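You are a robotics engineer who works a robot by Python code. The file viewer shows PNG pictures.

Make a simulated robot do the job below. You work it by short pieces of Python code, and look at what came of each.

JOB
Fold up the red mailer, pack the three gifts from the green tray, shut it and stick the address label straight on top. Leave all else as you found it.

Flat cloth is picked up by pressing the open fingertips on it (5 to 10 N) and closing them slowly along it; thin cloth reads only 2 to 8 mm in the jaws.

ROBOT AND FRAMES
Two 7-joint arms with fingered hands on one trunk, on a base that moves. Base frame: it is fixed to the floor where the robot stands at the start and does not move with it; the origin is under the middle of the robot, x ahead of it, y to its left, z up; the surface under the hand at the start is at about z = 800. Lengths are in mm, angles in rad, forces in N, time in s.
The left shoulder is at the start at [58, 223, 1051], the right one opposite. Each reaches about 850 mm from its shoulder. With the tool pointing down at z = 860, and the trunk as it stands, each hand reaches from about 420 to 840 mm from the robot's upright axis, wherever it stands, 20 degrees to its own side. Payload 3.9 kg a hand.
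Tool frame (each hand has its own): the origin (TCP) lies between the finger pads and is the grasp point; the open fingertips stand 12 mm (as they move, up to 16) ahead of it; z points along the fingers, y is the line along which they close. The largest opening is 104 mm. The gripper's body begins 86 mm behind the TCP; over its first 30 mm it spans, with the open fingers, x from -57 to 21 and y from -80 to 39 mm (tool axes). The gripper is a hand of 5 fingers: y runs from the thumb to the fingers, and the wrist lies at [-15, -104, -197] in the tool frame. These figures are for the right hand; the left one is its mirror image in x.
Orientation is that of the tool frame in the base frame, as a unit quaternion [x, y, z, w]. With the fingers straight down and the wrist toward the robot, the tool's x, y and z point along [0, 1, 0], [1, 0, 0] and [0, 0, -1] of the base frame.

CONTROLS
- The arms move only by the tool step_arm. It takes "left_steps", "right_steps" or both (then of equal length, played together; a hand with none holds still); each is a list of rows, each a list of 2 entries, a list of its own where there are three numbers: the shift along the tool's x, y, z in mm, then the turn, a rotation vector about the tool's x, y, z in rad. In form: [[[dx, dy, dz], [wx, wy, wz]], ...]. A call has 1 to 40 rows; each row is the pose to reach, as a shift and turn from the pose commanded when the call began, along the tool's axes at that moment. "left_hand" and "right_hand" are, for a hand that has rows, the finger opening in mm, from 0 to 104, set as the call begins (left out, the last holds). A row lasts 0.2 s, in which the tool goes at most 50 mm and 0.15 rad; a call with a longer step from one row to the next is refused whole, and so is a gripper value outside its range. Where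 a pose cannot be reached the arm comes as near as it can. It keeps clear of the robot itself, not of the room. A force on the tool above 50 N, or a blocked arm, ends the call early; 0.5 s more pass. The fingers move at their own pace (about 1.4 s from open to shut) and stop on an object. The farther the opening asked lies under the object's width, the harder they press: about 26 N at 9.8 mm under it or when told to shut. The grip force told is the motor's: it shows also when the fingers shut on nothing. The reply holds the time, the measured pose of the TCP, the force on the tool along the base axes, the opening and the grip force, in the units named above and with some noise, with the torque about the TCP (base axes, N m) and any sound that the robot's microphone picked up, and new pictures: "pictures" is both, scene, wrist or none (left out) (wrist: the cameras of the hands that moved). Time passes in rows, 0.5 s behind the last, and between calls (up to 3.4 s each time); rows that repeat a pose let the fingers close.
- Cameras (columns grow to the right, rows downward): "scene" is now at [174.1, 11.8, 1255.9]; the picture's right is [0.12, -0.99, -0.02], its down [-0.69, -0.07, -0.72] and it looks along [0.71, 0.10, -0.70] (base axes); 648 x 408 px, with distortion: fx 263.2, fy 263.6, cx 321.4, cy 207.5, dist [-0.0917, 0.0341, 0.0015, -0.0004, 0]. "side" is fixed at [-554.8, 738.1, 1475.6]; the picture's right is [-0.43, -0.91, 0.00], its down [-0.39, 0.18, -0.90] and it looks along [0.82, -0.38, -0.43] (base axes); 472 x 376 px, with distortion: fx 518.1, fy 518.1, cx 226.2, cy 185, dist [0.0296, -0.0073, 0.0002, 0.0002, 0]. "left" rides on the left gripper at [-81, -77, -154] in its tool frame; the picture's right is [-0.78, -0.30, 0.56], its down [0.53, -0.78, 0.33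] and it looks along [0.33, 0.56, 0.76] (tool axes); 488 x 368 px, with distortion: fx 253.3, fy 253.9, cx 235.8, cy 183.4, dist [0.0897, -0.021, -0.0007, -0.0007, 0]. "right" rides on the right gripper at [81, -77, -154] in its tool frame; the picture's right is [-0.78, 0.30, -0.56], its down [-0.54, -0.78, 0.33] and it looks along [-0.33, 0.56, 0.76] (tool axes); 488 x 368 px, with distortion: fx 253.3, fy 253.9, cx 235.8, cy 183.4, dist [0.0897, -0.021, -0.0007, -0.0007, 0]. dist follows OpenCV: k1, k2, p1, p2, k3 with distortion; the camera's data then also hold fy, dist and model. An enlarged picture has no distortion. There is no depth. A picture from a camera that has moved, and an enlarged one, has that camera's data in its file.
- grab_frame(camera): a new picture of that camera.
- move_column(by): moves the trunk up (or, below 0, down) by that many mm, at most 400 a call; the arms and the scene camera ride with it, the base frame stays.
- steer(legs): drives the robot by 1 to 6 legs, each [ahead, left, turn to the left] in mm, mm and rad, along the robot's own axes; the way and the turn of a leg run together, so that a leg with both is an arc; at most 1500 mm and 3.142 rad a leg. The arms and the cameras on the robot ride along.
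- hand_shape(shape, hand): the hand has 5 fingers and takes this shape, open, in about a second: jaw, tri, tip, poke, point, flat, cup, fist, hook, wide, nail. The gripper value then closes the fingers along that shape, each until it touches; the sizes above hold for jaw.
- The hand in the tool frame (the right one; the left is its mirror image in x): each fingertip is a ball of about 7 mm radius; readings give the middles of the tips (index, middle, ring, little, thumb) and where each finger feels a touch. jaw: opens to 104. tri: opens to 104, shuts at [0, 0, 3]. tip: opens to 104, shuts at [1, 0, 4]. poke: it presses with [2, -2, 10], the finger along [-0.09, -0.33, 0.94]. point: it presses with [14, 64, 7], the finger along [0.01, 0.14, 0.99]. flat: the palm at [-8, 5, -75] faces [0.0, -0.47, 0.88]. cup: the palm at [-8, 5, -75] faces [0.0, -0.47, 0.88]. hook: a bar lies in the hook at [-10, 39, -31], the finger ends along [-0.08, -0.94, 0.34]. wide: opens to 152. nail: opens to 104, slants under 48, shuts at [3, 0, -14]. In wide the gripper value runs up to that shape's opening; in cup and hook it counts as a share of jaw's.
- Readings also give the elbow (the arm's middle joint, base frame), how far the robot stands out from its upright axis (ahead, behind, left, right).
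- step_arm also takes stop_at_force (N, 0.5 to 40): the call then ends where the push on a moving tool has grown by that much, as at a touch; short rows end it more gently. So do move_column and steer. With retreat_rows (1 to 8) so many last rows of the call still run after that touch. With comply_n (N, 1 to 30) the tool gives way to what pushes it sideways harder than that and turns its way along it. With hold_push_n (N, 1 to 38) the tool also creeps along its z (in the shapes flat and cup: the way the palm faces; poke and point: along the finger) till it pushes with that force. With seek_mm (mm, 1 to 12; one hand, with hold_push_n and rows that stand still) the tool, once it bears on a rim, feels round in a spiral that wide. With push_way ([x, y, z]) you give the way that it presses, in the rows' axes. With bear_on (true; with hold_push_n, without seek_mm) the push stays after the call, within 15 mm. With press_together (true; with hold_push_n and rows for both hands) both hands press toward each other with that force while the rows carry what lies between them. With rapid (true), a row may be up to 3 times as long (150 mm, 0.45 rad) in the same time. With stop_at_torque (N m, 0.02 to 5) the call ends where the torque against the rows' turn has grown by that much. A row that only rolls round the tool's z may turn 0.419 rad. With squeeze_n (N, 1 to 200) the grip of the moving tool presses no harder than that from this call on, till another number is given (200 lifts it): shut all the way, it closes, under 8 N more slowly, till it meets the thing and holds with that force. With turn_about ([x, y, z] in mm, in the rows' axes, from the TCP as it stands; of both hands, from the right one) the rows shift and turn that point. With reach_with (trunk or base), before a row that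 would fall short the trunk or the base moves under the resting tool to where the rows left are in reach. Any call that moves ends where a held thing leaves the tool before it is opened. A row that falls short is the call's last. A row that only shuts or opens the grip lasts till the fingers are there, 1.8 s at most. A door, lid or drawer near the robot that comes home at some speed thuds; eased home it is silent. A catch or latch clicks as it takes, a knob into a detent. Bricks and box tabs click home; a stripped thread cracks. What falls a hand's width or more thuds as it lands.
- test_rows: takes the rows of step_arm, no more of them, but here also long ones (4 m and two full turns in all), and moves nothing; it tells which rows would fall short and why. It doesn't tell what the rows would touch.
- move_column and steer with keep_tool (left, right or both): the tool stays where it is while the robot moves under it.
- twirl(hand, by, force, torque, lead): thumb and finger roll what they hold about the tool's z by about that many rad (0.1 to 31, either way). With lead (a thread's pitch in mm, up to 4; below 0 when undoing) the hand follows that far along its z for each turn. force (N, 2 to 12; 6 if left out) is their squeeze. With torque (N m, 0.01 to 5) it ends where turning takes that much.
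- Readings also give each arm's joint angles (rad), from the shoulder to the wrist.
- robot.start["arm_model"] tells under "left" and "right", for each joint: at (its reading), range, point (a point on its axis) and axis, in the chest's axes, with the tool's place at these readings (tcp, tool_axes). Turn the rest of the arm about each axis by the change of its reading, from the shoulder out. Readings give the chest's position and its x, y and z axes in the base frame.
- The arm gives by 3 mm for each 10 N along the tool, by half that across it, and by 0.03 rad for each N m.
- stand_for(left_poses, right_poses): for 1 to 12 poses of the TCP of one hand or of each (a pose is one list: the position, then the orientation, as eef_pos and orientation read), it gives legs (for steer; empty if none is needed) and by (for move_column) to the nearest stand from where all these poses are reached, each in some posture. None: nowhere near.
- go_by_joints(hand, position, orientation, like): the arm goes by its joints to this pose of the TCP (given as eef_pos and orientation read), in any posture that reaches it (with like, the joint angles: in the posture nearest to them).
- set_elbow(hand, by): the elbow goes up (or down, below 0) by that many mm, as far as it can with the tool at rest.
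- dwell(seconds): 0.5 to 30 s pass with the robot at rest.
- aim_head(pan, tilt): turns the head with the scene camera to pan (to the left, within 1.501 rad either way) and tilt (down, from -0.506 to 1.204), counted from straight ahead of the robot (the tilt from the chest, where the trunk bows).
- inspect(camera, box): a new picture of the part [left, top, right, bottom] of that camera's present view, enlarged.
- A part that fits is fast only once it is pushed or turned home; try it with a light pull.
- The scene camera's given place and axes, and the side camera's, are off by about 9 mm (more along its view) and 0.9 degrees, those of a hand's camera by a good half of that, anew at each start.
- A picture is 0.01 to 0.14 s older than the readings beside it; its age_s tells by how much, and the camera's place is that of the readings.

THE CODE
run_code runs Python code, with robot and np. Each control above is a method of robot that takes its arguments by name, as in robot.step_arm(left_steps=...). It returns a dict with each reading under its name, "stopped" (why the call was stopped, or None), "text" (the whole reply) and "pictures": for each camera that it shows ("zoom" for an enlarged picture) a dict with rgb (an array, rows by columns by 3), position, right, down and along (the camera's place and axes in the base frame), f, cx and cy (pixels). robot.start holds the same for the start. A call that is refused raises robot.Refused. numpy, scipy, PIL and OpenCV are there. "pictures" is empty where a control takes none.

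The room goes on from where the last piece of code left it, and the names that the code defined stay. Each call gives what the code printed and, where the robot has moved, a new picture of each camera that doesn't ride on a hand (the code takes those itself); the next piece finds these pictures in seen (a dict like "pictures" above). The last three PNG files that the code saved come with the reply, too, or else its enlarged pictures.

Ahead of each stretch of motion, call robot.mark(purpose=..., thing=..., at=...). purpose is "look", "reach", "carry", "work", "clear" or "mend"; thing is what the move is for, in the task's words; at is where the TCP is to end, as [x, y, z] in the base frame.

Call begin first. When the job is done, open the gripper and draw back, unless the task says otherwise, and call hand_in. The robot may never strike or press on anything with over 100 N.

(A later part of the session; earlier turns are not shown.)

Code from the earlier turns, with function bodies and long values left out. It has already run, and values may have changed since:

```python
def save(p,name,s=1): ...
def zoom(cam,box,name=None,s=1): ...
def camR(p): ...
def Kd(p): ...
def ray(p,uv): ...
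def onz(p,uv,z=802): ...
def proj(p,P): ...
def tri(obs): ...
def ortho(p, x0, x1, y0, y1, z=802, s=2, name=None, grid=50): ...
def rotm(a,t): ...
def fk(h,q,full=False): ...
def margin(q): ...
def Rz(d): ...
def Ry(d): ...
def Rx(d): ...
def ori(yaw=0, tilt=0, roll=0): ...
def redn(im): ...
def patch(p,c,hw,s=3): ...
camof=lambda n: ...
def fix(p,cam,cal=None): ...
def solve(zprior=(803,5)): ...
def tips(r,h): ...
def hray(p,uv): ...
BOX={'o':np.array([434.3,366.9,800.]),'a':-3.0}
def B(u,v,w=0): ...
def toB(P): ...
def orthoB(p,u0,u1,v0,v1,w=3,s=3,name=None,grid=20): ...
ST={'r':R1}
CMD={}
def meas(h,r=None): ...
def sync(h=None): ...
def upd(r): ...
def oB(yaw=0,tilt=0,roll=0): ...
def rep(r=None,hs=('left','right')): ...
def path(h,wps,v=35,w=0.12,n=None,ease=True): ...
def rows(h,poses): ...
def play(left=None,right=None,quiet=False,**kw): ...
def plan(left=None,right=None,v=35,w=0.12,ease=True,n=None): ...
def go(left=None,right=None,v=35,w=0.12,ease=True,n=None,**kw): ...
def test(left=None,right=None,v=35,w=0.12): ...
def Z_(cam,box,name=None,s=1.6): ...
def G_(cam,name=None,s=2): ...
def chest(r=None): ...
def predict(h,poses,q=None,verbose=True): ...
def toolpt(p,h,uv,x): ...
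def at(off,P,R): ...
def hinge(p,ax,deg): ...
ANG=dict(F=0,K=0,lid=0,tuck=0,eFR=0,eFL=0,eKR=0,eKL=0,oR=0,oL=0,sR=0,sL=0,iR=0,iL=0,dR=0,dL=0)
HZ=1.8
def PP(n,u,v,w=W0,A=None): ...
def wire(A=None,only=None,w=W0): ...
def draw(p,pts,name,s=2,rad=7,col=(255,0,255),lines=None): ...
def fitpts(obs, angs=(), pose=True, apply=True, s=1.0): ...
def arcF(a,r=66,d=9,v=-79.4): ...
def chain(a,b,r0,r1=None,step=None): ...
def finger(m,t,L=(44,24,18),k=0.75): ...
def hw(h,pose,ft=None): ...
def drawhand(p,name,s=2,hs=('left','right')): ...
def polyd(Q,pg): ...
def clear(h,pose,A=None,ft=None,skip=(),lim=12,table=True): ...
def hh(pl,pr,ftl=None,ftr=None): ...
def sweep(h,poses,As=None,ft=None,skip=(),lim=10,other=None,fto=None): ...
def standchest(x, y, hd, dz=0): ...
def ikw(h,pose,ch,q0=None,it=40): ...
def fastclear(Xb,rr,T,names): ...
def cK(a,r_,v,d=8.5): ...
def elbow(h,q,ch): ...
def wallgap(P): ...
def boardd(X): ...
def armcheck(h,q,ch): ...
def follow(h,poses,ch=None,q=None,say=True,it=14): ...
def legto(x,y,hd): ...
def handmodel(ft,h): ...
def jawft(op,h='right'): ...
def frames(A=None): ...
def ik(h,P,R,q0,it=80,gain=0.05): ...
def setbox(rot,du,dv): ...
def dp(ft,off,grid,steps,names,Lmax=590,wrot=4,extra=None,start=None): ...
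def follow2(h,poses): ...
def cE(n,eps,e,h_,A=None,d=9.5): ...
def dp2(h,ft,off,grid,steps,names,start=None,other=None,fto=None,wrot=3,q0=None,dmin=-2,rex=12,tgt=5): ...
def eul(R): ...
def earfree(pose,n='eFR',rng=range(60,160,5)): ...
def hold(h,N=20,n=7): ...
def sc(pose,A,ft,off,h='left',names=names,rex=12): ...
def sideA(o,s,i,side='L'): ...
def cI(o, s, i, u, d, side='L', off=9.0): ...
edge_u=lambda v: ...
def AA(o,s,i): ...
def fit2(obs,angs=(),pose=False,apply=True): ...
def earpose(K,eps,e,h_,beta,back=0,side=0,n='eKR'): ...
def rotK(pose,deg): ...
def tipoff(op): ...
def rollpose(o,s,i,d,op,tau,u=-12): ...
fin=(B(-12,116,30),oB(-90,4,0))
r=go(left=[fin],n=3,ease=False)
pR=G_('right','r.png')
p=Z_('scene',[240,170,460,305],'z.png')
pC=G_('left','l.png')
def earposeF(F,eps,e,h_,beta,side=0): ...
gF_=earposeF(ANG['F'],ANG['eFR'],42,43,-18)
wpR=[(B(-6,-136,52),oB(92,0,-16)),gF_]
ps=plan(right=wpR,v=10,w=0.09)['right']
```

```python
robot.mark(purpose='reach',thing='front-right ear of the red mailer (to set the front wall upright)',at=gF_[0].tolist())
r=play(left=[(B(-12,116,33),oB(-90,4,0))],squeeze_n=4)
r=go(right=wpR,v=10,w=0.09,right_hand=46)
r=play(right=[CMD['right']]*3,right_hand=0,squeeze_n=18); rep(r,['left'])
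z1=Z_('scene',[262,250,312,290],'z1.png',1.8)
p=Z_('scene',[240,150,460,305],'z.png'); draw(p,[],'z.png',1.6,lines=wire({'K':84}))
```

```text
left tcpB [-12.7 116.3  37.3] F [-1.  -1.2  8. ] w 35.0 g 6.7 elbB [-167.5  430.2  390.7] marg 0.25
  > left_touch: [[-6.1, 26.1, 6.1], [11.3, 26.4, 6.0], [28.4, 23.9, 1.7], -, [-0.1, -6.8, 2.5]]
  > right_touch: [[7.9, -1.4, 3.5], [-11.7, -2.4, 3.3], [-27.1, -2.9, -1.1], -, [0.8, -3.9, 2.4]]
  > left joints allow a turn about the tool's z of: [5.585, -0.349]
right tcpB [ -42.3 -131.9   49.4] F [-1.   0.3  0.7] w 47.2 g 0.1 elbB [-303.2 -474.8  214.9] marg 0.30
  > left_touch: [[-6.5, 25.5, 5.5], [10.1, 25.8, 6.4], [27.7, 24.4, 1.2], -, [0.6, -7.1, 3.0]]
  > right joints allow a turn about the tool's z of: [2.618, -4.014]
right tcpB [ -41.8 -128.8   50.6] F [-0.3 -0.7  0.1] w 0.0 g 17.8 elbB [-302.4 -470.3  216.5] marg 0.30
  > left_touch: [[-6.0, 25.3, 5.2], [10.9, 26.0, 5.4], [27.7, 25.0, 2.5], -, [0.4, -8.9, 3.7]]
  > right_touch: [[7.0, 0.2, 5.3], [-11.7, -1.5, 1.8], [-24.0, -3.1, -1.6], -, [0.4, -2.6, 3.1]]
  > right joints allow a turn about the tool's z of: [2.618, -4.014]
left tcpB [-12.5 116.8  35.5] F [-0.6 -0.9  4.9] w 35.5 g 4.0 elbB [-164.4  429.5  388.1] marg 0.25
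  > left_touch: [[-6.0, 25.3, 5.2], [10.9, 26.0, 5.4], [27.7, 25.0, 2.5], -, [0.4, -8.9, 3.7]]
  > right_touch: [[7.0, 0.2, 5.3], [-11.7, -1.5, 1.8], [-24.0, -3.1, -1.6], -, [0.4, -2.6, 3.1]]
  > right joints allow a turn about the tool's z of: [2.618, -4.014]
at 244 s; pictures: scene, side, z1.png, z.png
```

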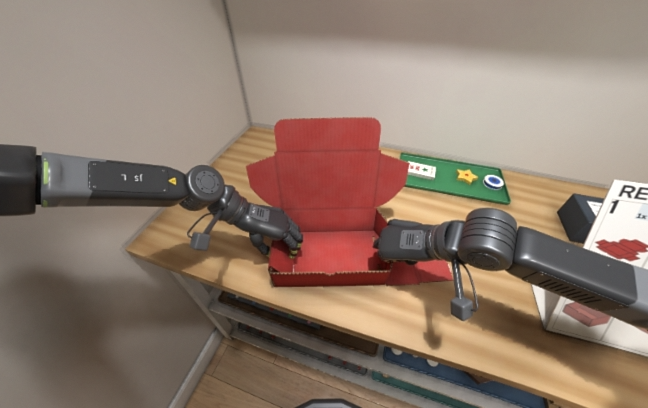

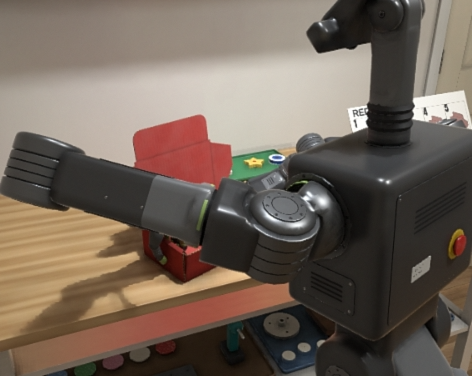

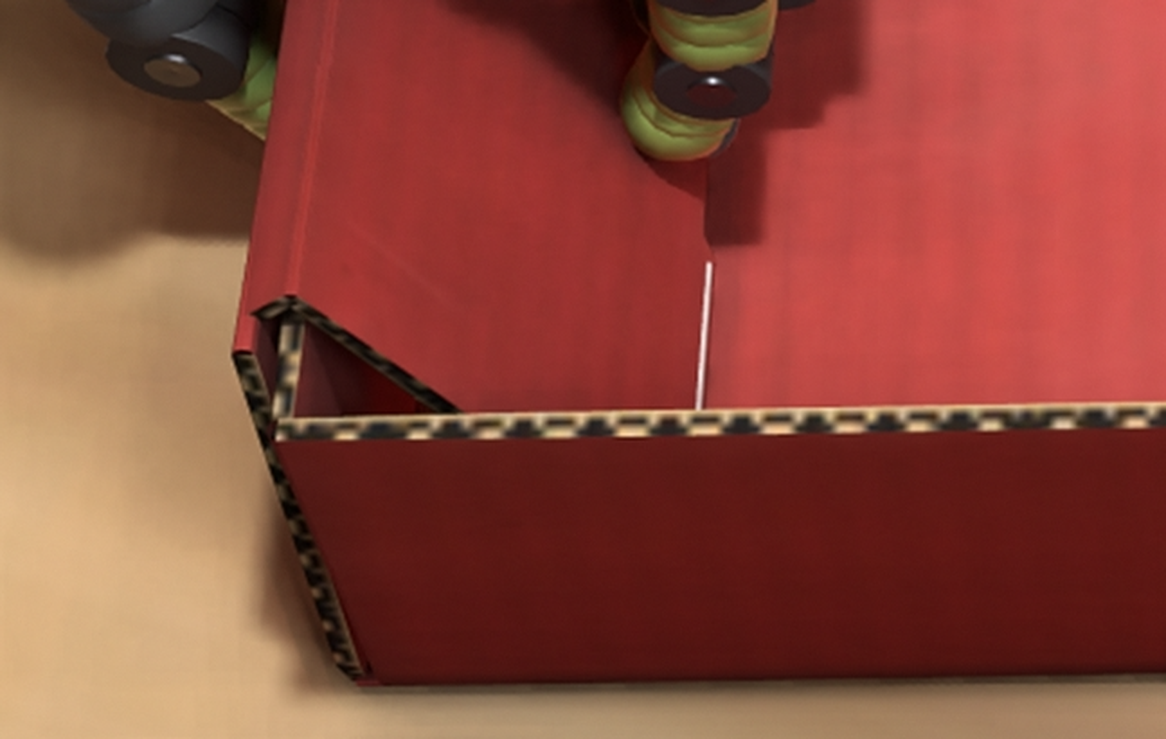

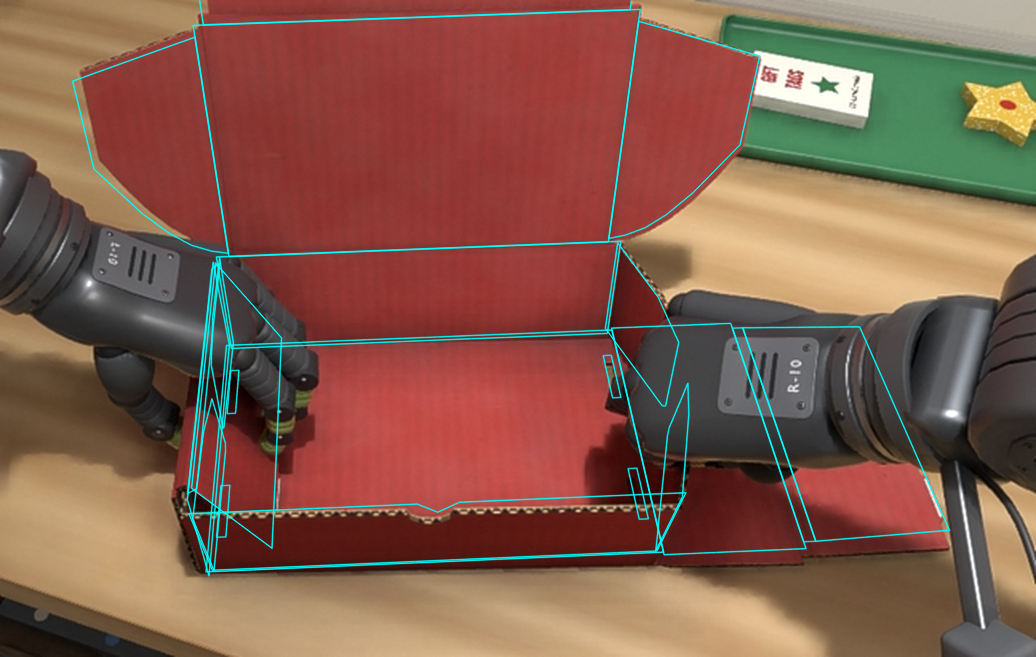

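```python
ANG['K']=83
fit2([(p,(183,514),1.6,'F',(-151.5,118,1.8)),(p,(199,572),1.6,'oL',(-78,121,0.3)),(p,(172,496),1.6,'oL',(-78,196.5,0.3)),(p,(948,548),1.6,'iR',(-71,-276)),(p,(803,564),1.6,'oR',(-78,-196.5)),(p,(80,73),1.6,'dL',(272,176,3.3)),(p,(760,56),1.6,'dR',(272,-176,3.3)),(p,(663,566),1.6,'oR',(-78,-121)),(p,(197,24),1.6,'lid',(301,110.7,3.3))],('F','K'),pose=True)
def rotF(pose,deg):
    ax=Rz(BOX['a'])@np.array([0,1.,0]); c=B(-76.5,0,HZ); M=rotm(ax,np.radians(deg)); return (c+M@(pose[0]-c),M@pose[1])
sync('right'); G1=CMD['right']; wp=[rotF(G1,d) for d in (4,8)]; print([toB(x[0]).round(1).tolist() for x in wp])
robot.mark(purpose='work',thing='front wall of the red mailer (hold upright)',at=wp[-1][0].tolist())
r=go(right=wp,n=4,ease=False); rep(r,['left'])
z1=Z_('scene',[262,250,312,290],'z1.png',1.8)
pR=G_('right','r.png')
```

```text
box [434.4 326.  800. ] 16.46 {'F': 82.8, 'K': 82.6} res [0.8 1.6 1.4 1.4 1.2 1.  2.3 1.8 2.6]
[[-32.3, -130.9, 47.6], [-29.2, -130.9, 44.4]]
right tcpB [ -30.5 -129.3   48.6] F [-4.1 -0.9  9.4] w 0.0 g 17.7 elbB [-270.  -470.1  218.4] marg 0.40
  > left_touch: [[-5.9, 25.5, 6.2], [11.2, 25.1, 5.6], [28.0, 25.1, 3.1], -, [-0.2, -8.7, 2.9]]
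  > right_touch: [[6.6, 0.6, 4.7], [-9.9, -0.9, 2.0], [-23.6, -2.3, -1.7], -, [0.5, -4.1, 1.9]]
  > right joints allow a turn about the tool's z of: [2.443, -3.491]
left tcpB [-12.8 116.1  35.8] F [ 0.9 -1.   3.3] w 35.5 g 4.3 elbB [-173.4  423.9  388.1] marg 0.25
  > left_touch: [[-5.9, 25.5, 6.2], [11.2, 25.1, 5.6], [28.0, 25.1, 3.1], -, [-0.2, -8.7, 2.9]]
  > right_touch: [[6.6, 0.6, 4.7], [-9.9, -0.9, 2.0], [-23.6, -2.3, -1.7], -, [0.5, -4.1, 1.9]]
  > right joints allow a turn about the tool's z of: [2.443, -3.491]
at 245 s; pictures: scene, side, z1.png, r.png
```

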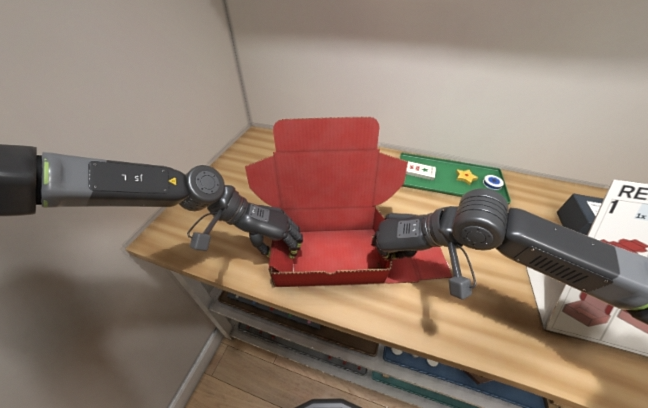

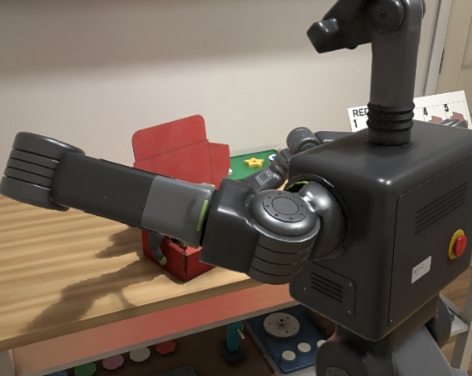

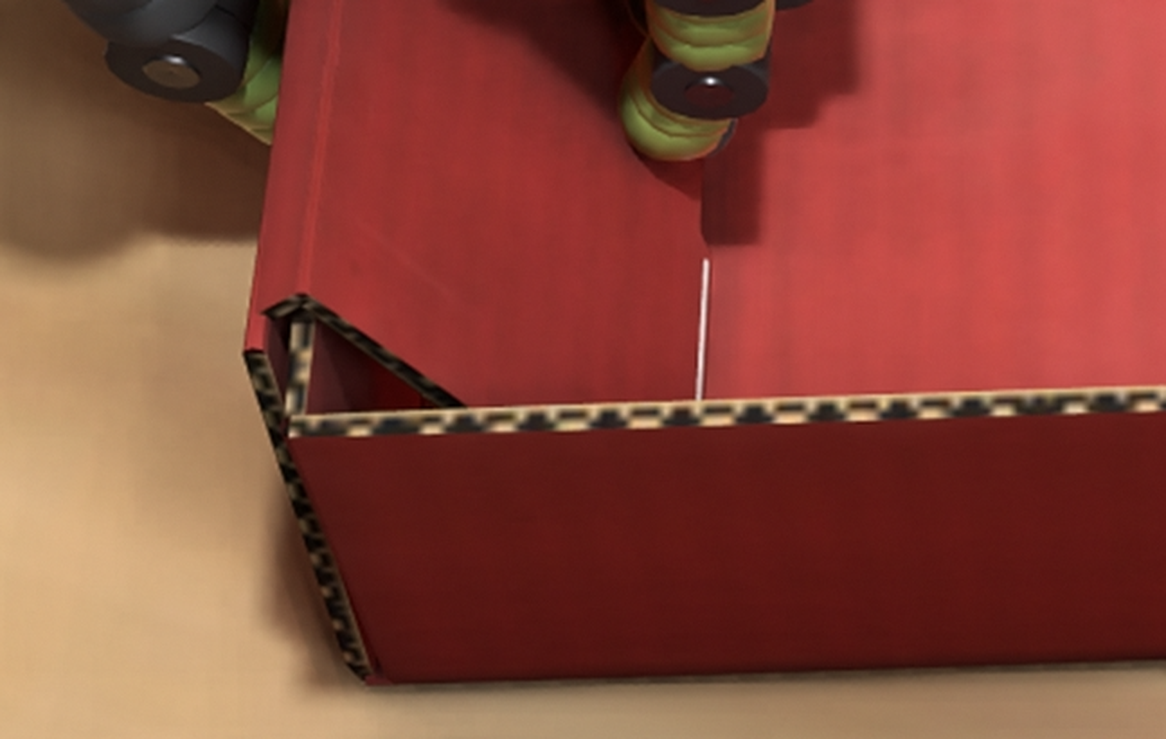

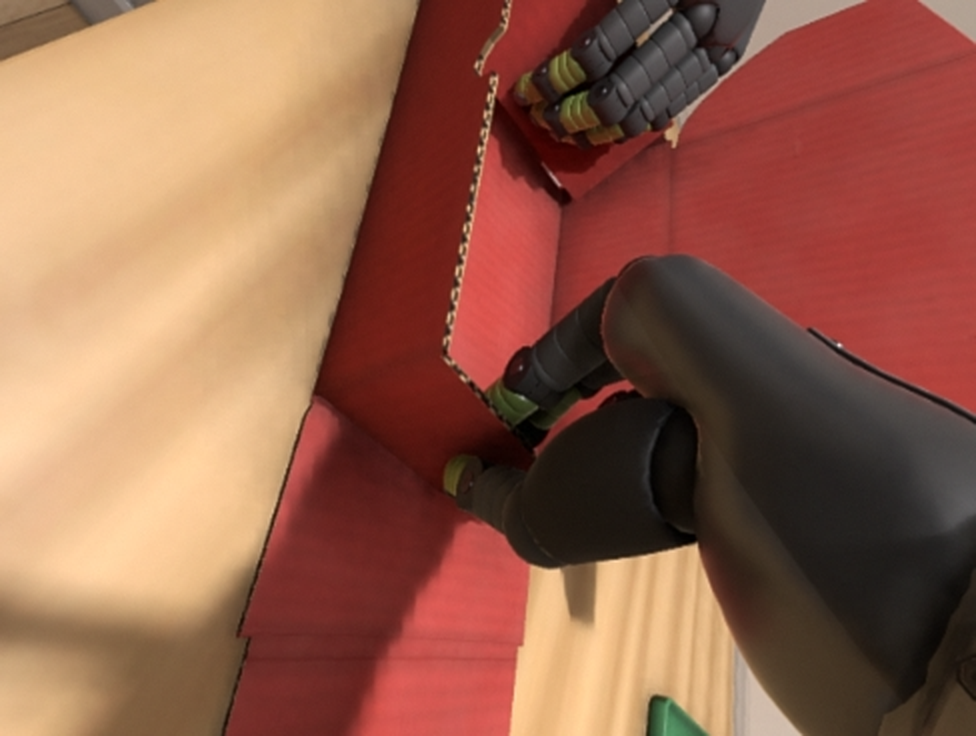

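```python
sync('right'); G1=CMD['right']; print(toB(G1[0]),eul(G1[1]))
BOX['a']=17.0; BOX['o']=np.array([435.4,325.8,800])
above=(B(-34,-110,128),oB(2,10,-6))
wpR=[(G1[0]-G1[1][:,2]*36,G1[1]),(B(-40,-124,116),oB(42,6,-14)),above]
ps=plan(right=wpR,v=20,w=0.125)['right']; print(len(ps))
sweep('right',ps,ft=jawft(50),other=meas('left'),lim=10); follow2('right',ps)
for g in [(0,10,-6),(10,10,-6),(20,10,-6),(0,20,-6),(-10,10,-6)]:
    q,m=ikw('right',(B(-24,-112,62),oB(*g)),chest(),None,100); print(g,round(m,2),round(armcheck('right',q,chest())),toB(elbow('right',q,chest())).round())
```

```text
[ -30.5 -129.3   48.6] [ 76.   0. -18.]
15
right {} hands (149, 'idx', 'idx', 0)
0.38/88 0.35/90 0.34/90 0.30/90 0.27/89 0.25/86 0.22/82 0.20/77 0.18/71 0.17/64 0.17/58 0.17/52 0.17/48 0.18/50 0.19/56 [-195.2 -408.   247.5]
(0, 10, -6) 0.27 41 [-231. -392.  157.]
(10, 10, -6) 0.25 49 [-255. -404.  143.]
(20, 10, -6) 0.25 59 [-266. -425.  158.]
(0, 20, -6) 0.21 52 [-278. -379.  102.]
(-10, 10, -6) 0.29 62 [-172. -386.  273.]
at 245 s; pictures: none, as the robot has not moved
```

```python
robot.mark(purpose='mend',thing='front and back walls of the red mailer (hold both upright)',at=B(-24,-112,62).tolist())
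r=play(right=[CMD['right']],right_hand=44,quiet=True)
r=go(right=wpR,v=20,w=0.125); print('err',np.round(meas('right')[0]-CMD['right'][0],1)); sync('right')
r=upd(robot.hand_shape(shape='wide',hand='right')); rep(r); print(r['right_fingertips'])
pR=G_('right','r.png'); draw(pR,[],'r.png',2,lines=wire())
p=Z_('scene',[240,150,460,305],'z.png'); draw(p,[],'z.png',1.6,lines=wire())
```

```text
right tcpB [ -32.1 -110.8  123.4] F [-0.4  0.  -0.4] w 43.9 g 0.1 elbB [-205.9 -382.5  180.1] marg 0.14
  > left_touch: [[-6.1, 25.0, 5.9], [11.1, 25.1, 6.0], [27.8, 23.3, 0.9], -, [-1.2, -8.2, 2.0]]
  > right joints allow a turn about the tool's z of: [0.175, -4.363]
err [ 2.1 -0.2 -4.6]
left tcpB [-12.7 116.8  34.4] F [ 0.5 -1.2  3.6] w 34.3 g 3.7 elbB [-173.8  427.2  390.6] marg 0.25
right tcpB [ -32.2 -110.7  123.4] F [0.2 0.2 0. ] w 150.3 g 0.1 elbB [-205.9 -382.5  180.1] marg 0.15
  > left_touch: [[-6.5, 25.0, 6.0], [11.3, 24.8, 5.9], [28.3, 23.7, 1.7], -, [-1.1, -8.4, 3.5]]
[[5.5, 82.1, -14.1], [-10.7, 80.3, -12.0], [-26.9, 78.3, -12.4], [-46.3, 75.5, -35.4], [0.3, -83.0, -13.9]]
at 251 s; pictures: scene, side, r.png, z.png
```

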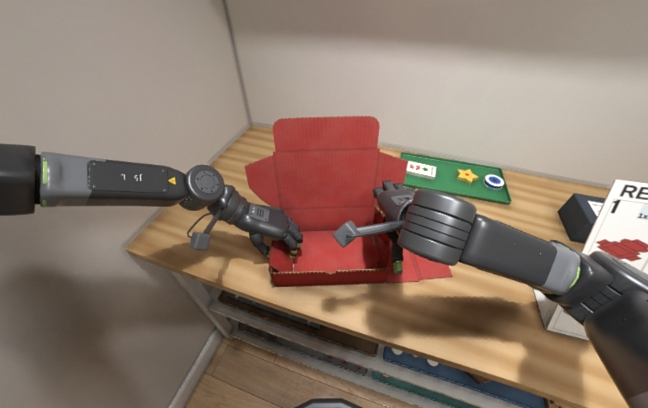

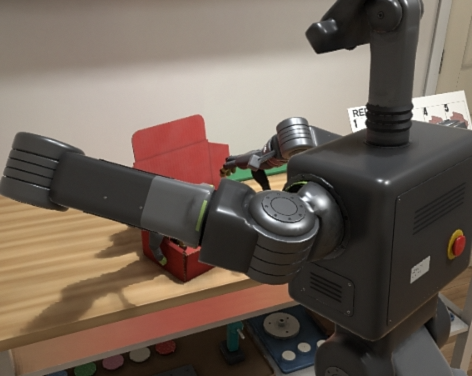

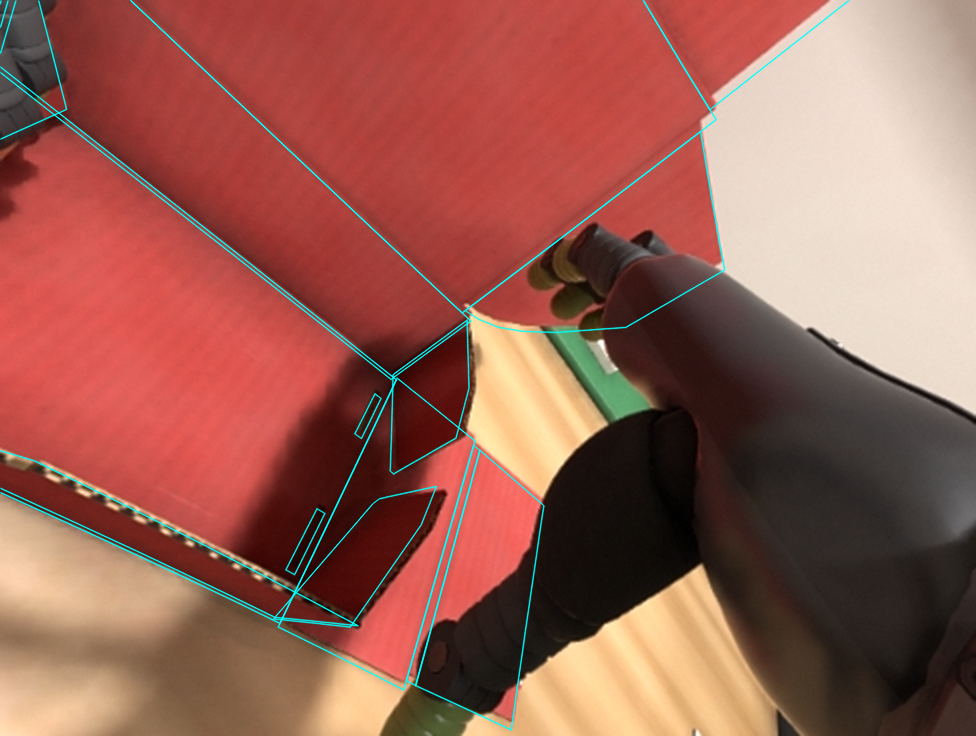

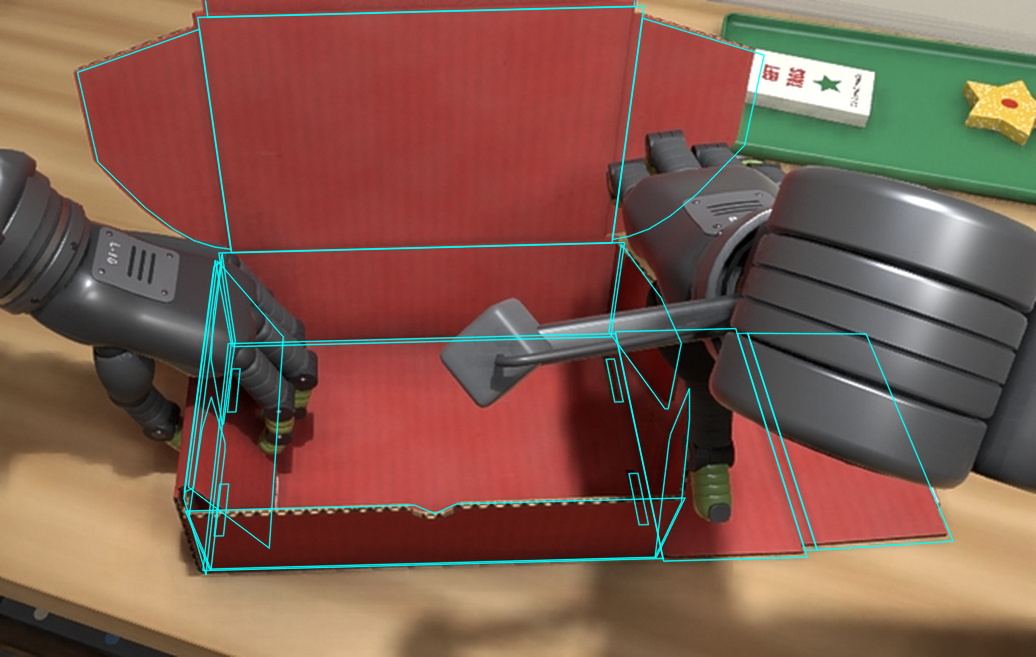

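```python
fit2([(pR,(281,625),2,'oR',(-78,-121)),(pR,(405,684),2,'oR',(-78,-196.5)),(pR,(467,431),2,'eKR',(134,-190,1.8)),(pR,(358,627),2,'F',(-151.5,-118,1.8)),(pR,(512,722),2,'iR',(-71,-276)),(pR,(445,492),2,'eFR',(-134,-190,1.8)),(pR,(726,263),2,'dR',(272,-176,3.3)),
 (p,(948,536),1.6,'iR',(-71,-276)),(p,(200,573),1.6,'oL',(-78,121,0.3)),(p,(76,69),1.6,'dL',(272,176,3.3)),(p,(758,52),1.6,'dR',(272,-176,3.3)),(p,(187,513),1.6,'F',(-151.5,118,1.8))],('F','K','eKR','eFR'),pose=True)
topK=lambda e,K=None: PP('eKR',76.5+np.interp(e,[0,47,72],[73,70,58]),-(118+e),HZ,{'K':K} if K else None)
print([toB(topK(e)).round(1).tolist() for e in (35,42,47)],toB(topK(42,89)).round(1))
NEST=np.array([-19,69.5,-4.]); THW=np.array([0.3,-71,-4.])
gW2=(0,9,-3)
hov=at(NEST,topK(42)+[0,0,18],oB(*gW2)); print('tcp',toB(hov[0]).round(),'thumb',toB(hov[0]+hov[1]@THW).round())
```

```text
box [436.7 326.2 800. ] 17.37 {'F': 82.4, 'K': 81.8, 'eKR': 68.5, 'eFR': 70.2} res [1.5 0.3 2.6 0.5 0.3 0.4 2.  1.5 0.3 0.3 1.5 0.7]
[[54.3, -130.8, 76.5], [47.8, -133.4, 77.0], [43.2, -135.2, 77.3]] [  38.7 -133.4   72.8]
tcp [ -20. -115.   79.] thumb [ -91. -115.   72.]
at 251 s; pictures: none, as the robot has not moved
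```

```python
NEST=np.array([-19,73,-6.]); THW=np.array([0.3,-74.5,-6.5])
gW2=(-8,9,-3)
hov=at(NEST,topK(45)+[0,0,18],oB(*gW2)); print('tcp',toB(hov[0]).round(),'thumb',toB(hov[0]+hov[1]@THW).round())
follow2('right',plan(right=[hov],v=12,w=0.07)['right'])
r=go(right=[hov],v=12,w=0.07,right_hand=134); print(r['right_fingertips']); print(np.round(toB(tips(r,'right')),1))
pR=G_('right','r.png'); draw(pR,[],'r.png',2,lines=wire())
pC=Z_('left',[60,0,300,180],'l.png',1.8)
```

```text
tcp [ -23. -107.   77.] thumb [-97. -96.  72.]
0.21/48 0.23/53 0.25/53 0.27/53 0.29/52 [-186.9 -395.1  248.3]
right tcpB [ -22.8 -107.    75.6] F [-0.5 -0.2 -0.7] w 133.6 g 0.0 elbB [-222.4 -372.3  155.5] marg 0.17
  > left_touch: [[-5.6, 24.1, 5.6], [11.0, 25.5, 6.0], [27.9, 23.7, 2.1], -, [-1.1, -7.8, 2.8]]
  > right joints allow a turn about the tool's z of: [0.175, -4.538]
[[6.2, 74.9, -6.4], [-11.2, 73.8, -5.7], [-26.6, 75.4, -8.7], [-44.1, 71.5, -30.6], [0.0, -73.9, -6.5]]
[[  50.4 -109.3   93.6]
 [  47.2 -126.5   93.6]
 [  46.3 -141.7   97.6]
 [  36.9 -157.   119.4]
 [ -96.3  -97.7   70.2]]
at 253 s; pictures: scene, side, r.png, l.png
```

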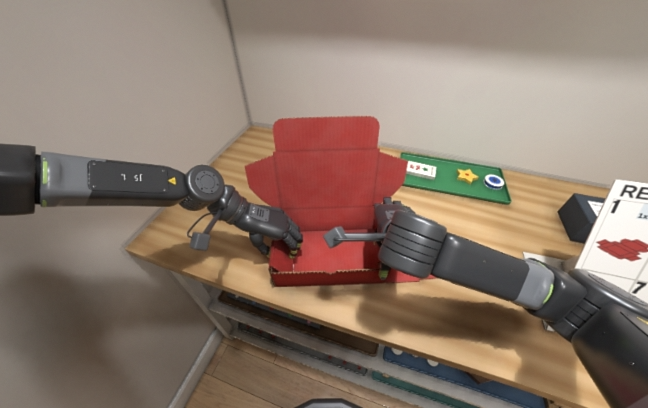

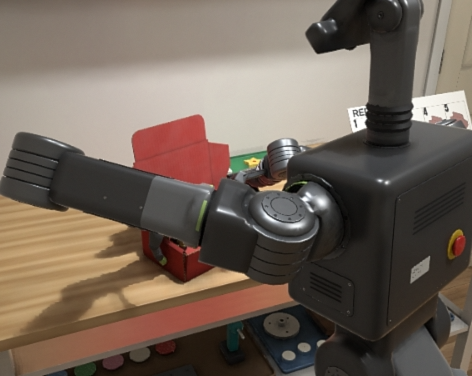

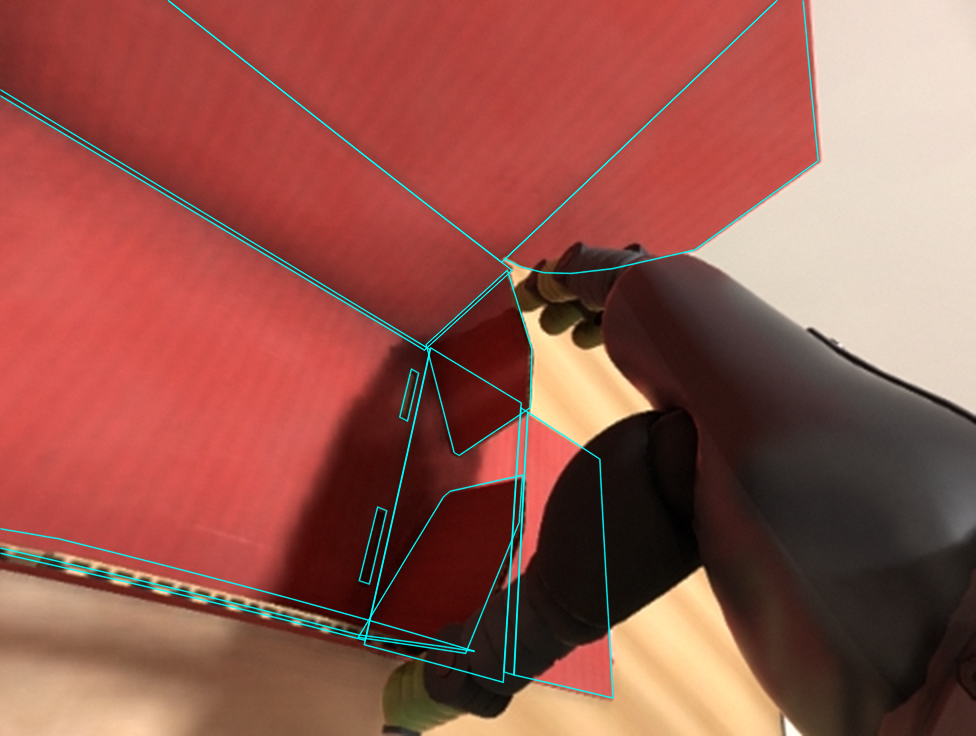

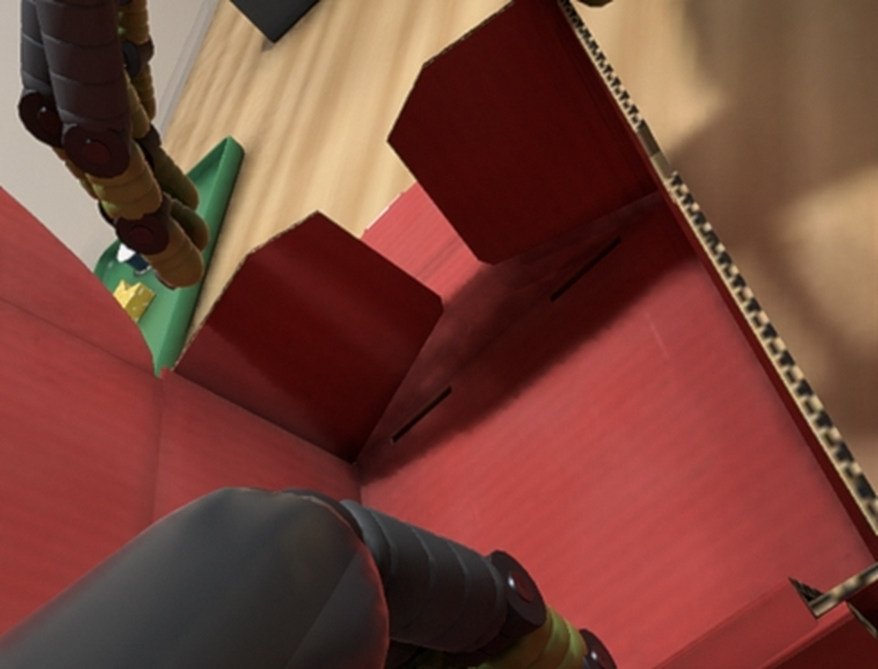

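```python
sync('right'); f=np.array(ST['r']['right_fingertips']); NEST=(f[1]+f[2])/2
dn=at(NEST,topK(46.5)+[0,0,2],oB(-8,9,3))
r=go(right=[dn],v=5,w=0.05,ease=False,stop_at_force=3); print(np.round(toB(tips(r,'right')),1))
pR=Z_('right',[200,100,340,220],'r.png',1.6)
pC=Z_('left',[60,0,300,180],'l.png',1.8)
```

```text
right tcpB [ -24.6 -106.2   64.6] F [ 0.1 -0.4  2.5] w 134.0 g 0.1 elbB [-235.8 -387.2  149.1] marg 0.26
  > left_touch: [[-6.0, 24.9, 6.2], [10.8, 25.8, 5.9], [28.3, 24.3, 1.9], -, [-1.6, -7.8, 3.6]]
  > right_touch: [-, [-11.5, 75.6, 0.4], -, -, [-1.6, -61.1, -20.3]]
  > right joints allow a turn about the tool's z of: [0.349, -4.538]
[[  48.3 -111.7   83.2]
 [  44.8 -128.7   81.5]
 [  43.6 -144.2   84. ]
 [  33.6 -161.4  104.1]
 [ -99.5  -95.2   59.3]]
at 254 s; pictures: scene, side, r.png, l.png
```

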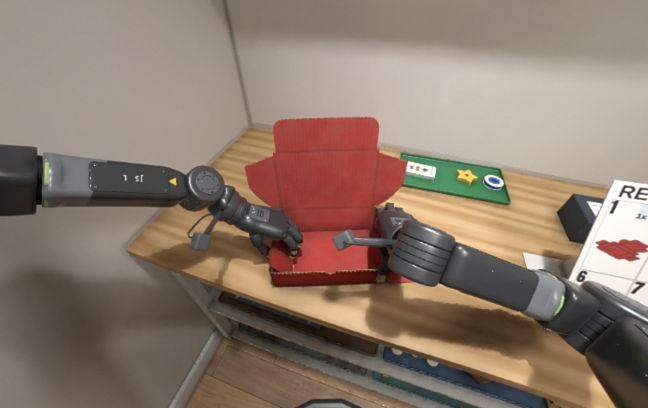

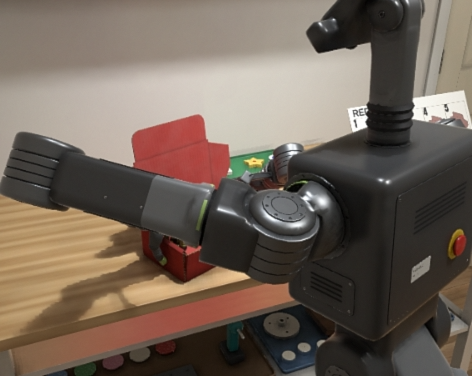

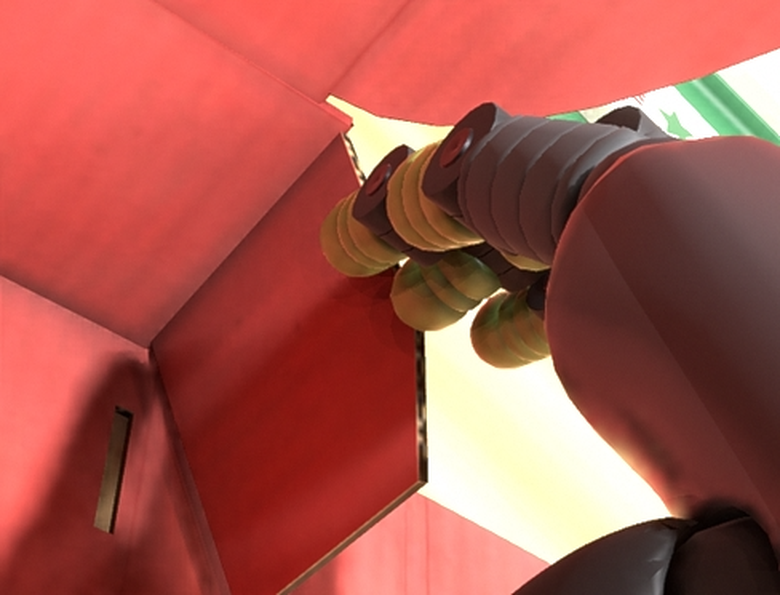

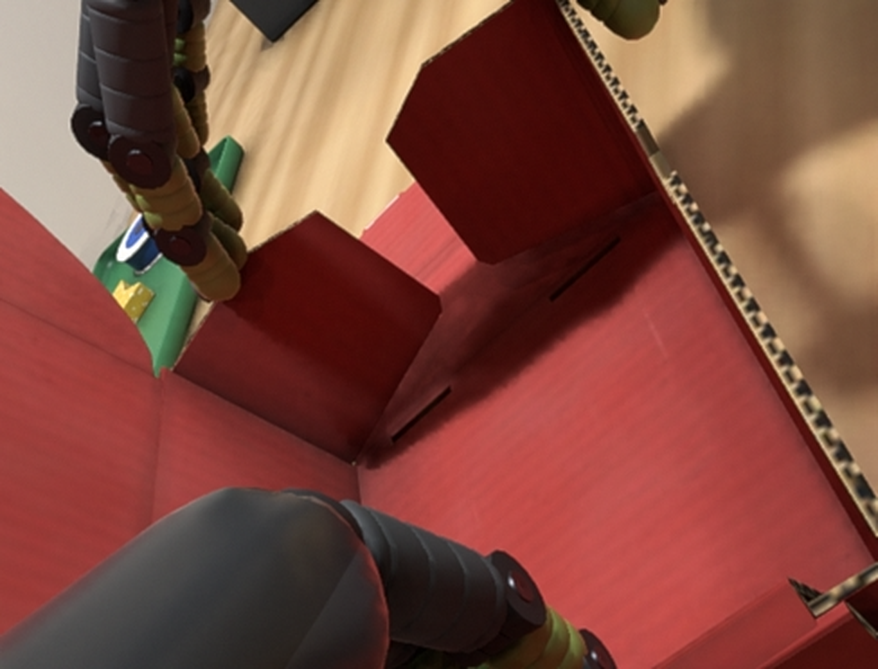

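```python
robot.mark(purpose='mend',thing='front and back walls of the red mailer (draw upright)',at=CMD['right'][0].tolist())
r=go(left=[(B(-12,103.5,45),oB(-90,4,0))],n=2,ease=False,left_hand=43); print(np.round(toB(tips(r,'left')),1)[[0,4]])
P_,R_=CMD['right']; r=play(right=[(P_-[0,0,1.0],R_)]*3,right_hand=117,squeeze_n=7); print(np.round(toB(tips(r,'right')),1)); rep(r,['left'])
z1=Z_('scene',[262,250,312,290],'z1.png',1.8)
pC=Z_('left',[60,0,300,180],'l.png',1.8)
pR=G_('right','r.png'); draw(pR,[],'r.png',2,lines=wire({'F':89,'K':89}))
```

```text
left tcpB [-12.9 105.7  45.1] F [-0.6 -1.7  0.1] w 43.1 g 1.7 elbB [-167.   420.3  394.1] marg 0.26
  > left_touch: [[-5.7, 28.4, 7.3], [11.3, 27.3, 7.7], -, -, [-1.1, -16.4, 2.5]]
  > right_touch: [-, [-12.5, 77.1, 2.7], -, -, -]
  > left joints allow a turn about the tool's z of: [5.585, -0.349]
[[-18.7  72.6  43.7]
 [-12.9 129.4  40.2]]
right tcpB [ -24.2 -106.5   64.9] F [-2.8 -1.   5.6] w 122.7 g 5.9 elbB [-238.4 -387.3  151.2] marg 0.25
  > left_touch: [[-5.7, 28.3, 7.9], [11.4, 27.3, 7.8], -, -, [0.2, -16.9, 3.6]]
  > right_touch: [-, [-13.5, 71.7, 4.2], -, -, [1.9, -57.2, -4.6]]
  > right joints allow a turn about the tool's z of: [0.349, -4.538]
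[[  36.4 -110.2   75.7]
 [  40.5 -128.6   79.3]
 [  35.1 -144.7   78.6]
 [  25.4 -159.4   96.3]
 [ -87.5  -96.9   55.8]]
left tcpB [-13.4 105.4  45.4] F [0.7 0.4 0.5] w 41.5 g 0.0 elbB [-162.   417.7  394.5] marg 0.26
  > left_touch: [[-5.7, 28.3, 7.9], [11.4, 27.3, 7.8], -, -, [0.2, -16.9, 3.6]]
  > right_touch: [-, [-13.5, 71.7, 4.2], -, -, [1.9, -57.2, -4.6]]
  > right joints allow a turn about the tool's z of: [0.349, -4.538]
at 258 s; pictures: scene, side, z1.png, l.png, r.png
```

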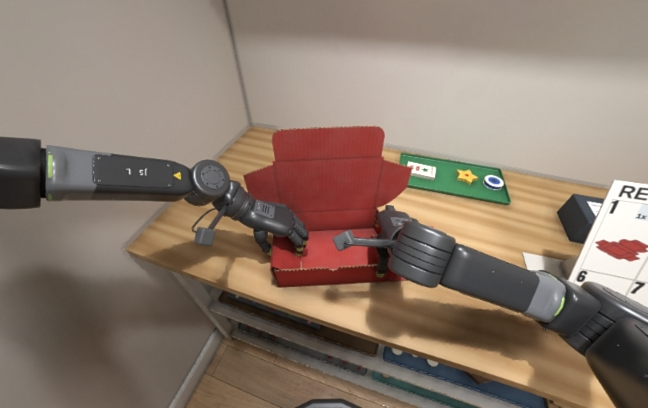

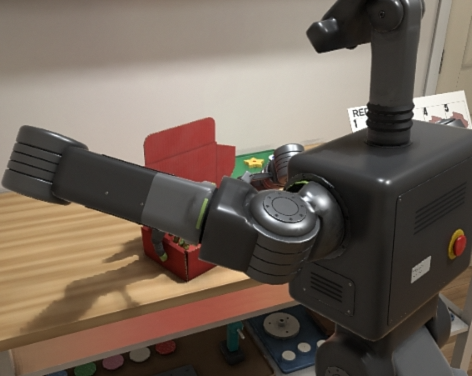

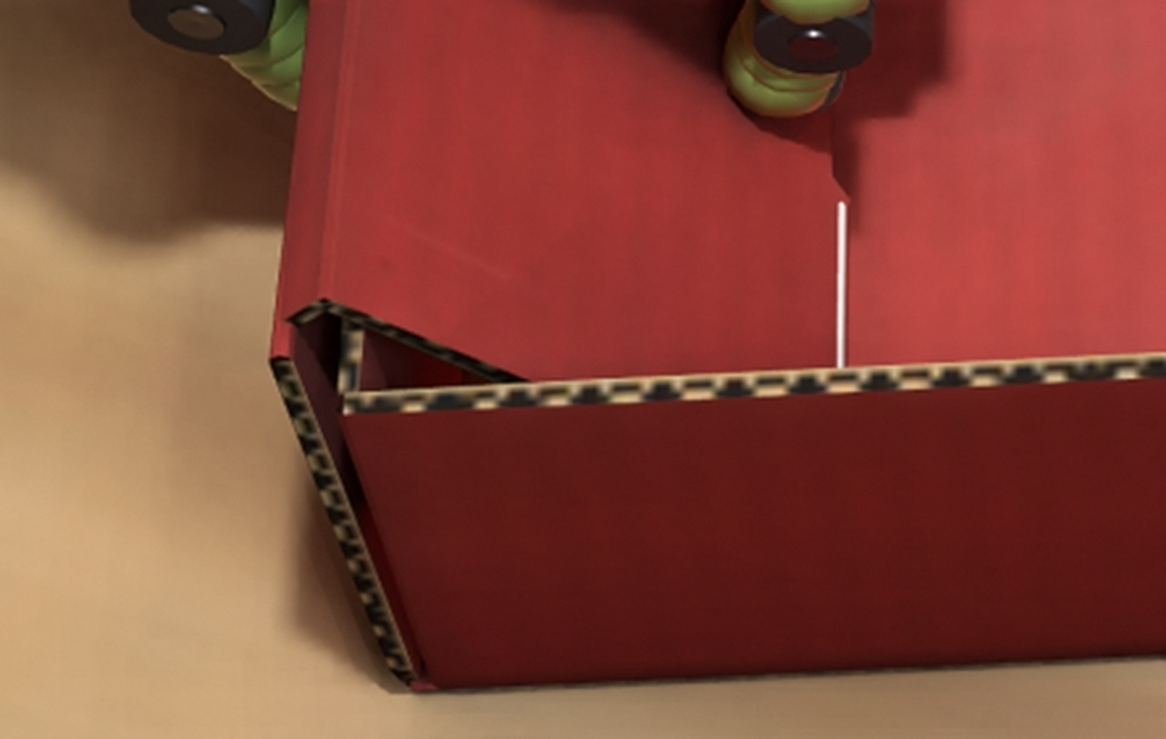

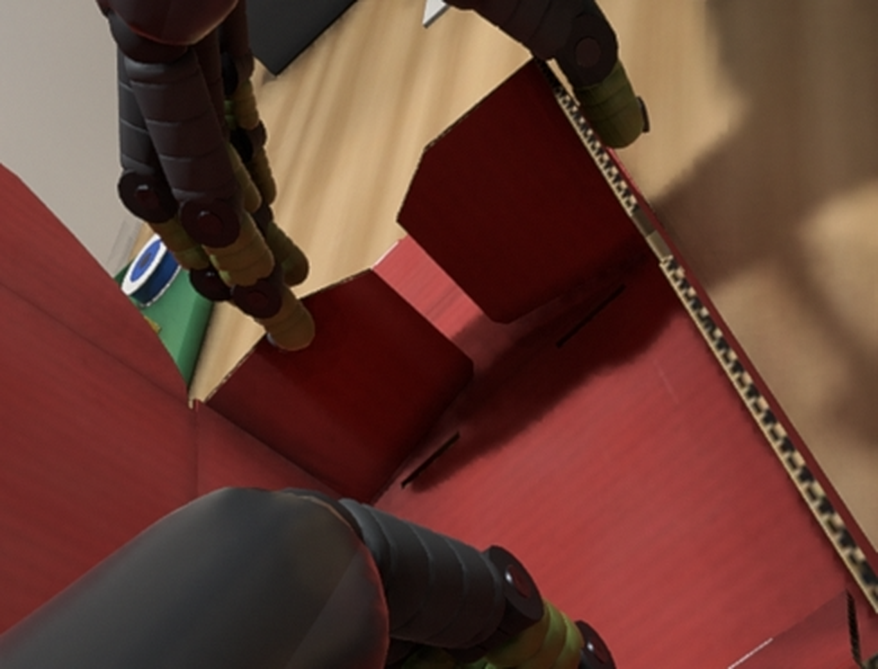

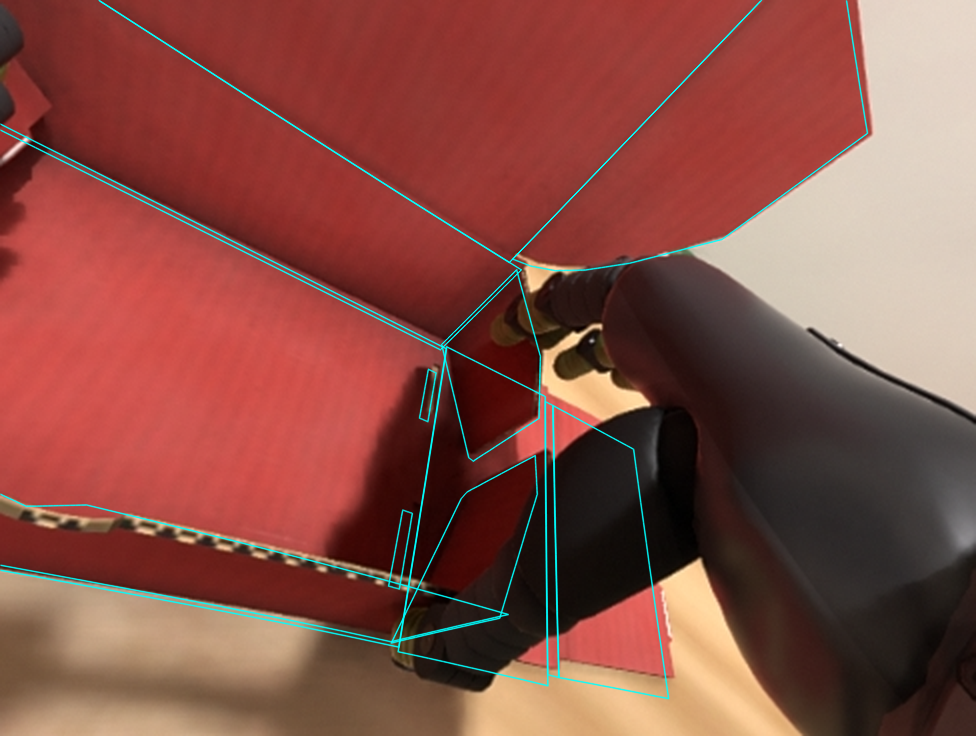

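```python
r=play(right=[CMD['right']]*2,right_hand=110,squeeze_n=7,quiet=True); print(r['right_gripper_width'],r['right_grip_force'],np.round(toB(tips(r,'right')),1)[[1,4]])
z0=Z_('scene',[262,250,312,290],'z0.png',1.4)
robot.mark(purpose='work',thing='left inner panel of the red mailer (tabs into slots)',at=B(-12,116.5,26).tolist())
r=go(left=[(B(-12,110,36),oB(-90,4,0)),(B(-12,115.5,27),oB(-90,4,0))],n=4,ease=False,left_hand=0,squeeze_n=22); print(np.round(toB(tips(r,'left')),1)[[0,1,2,4]]); rep(r,['right'])
z1=Z_('scene',[262,250,312,290],'z1.png',1.4)
pR=Z_('right',[0,0,120,120],'r.png',1.6)
```

```text
109.2 2.1 [[  39.1 -126.4   78.7]
 [ -81.6  -96.9   56.8]]
left tcpB [-12.7 113.6  32.5] F [-1.7  0.3  5.6] w 20.4 g 21.9 elbB [-168.3  427.7  382.8] marg 0.27
  > left_touch: [[-6.0, 14.5, 2.0], [10.6, 12.7, 2.4], -, -, [-1.4, 4.0, -0.8]]
  > right_touch: [-, [-13.9, 67.1, 8.3], -, -, -]
  > left joints allow a turn about the tool's z of: [5.585, -0.349]
  > stopped in row 4 (right hand): the held thing left the tool; the commanded pose is now the measured one
[[-19.   95.4  31.1]
 [ -1.1  95.4  31.8]
 [ 14.6  93.3  35.4]
 [-15.  114.7  32.6]]
right tcpB [ -23.5 -106.6   68.8] F [0.8 0.7 4.4] w 110.9 g 0.0 elbB [-238.4 -387.3  151.2] marg 0.25
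  > left_touch: [[-6.0, 14.5, 2.0], [10.6, 12.7, 2.4], -, -, [-1.4, 4.0, -0.8]]
  > right_touch: [-, [-13.9, 67.1, 8.3], -, -, -]
  > left joints allow a turn about the tool's z of: [5.585, -0.349]
  > stopped in row 4 (right hand): the held thing left the tool; the commanded pose is now the measured one
at 260 s; pictures: scene, side, z0.png, z1.png, r.png
```

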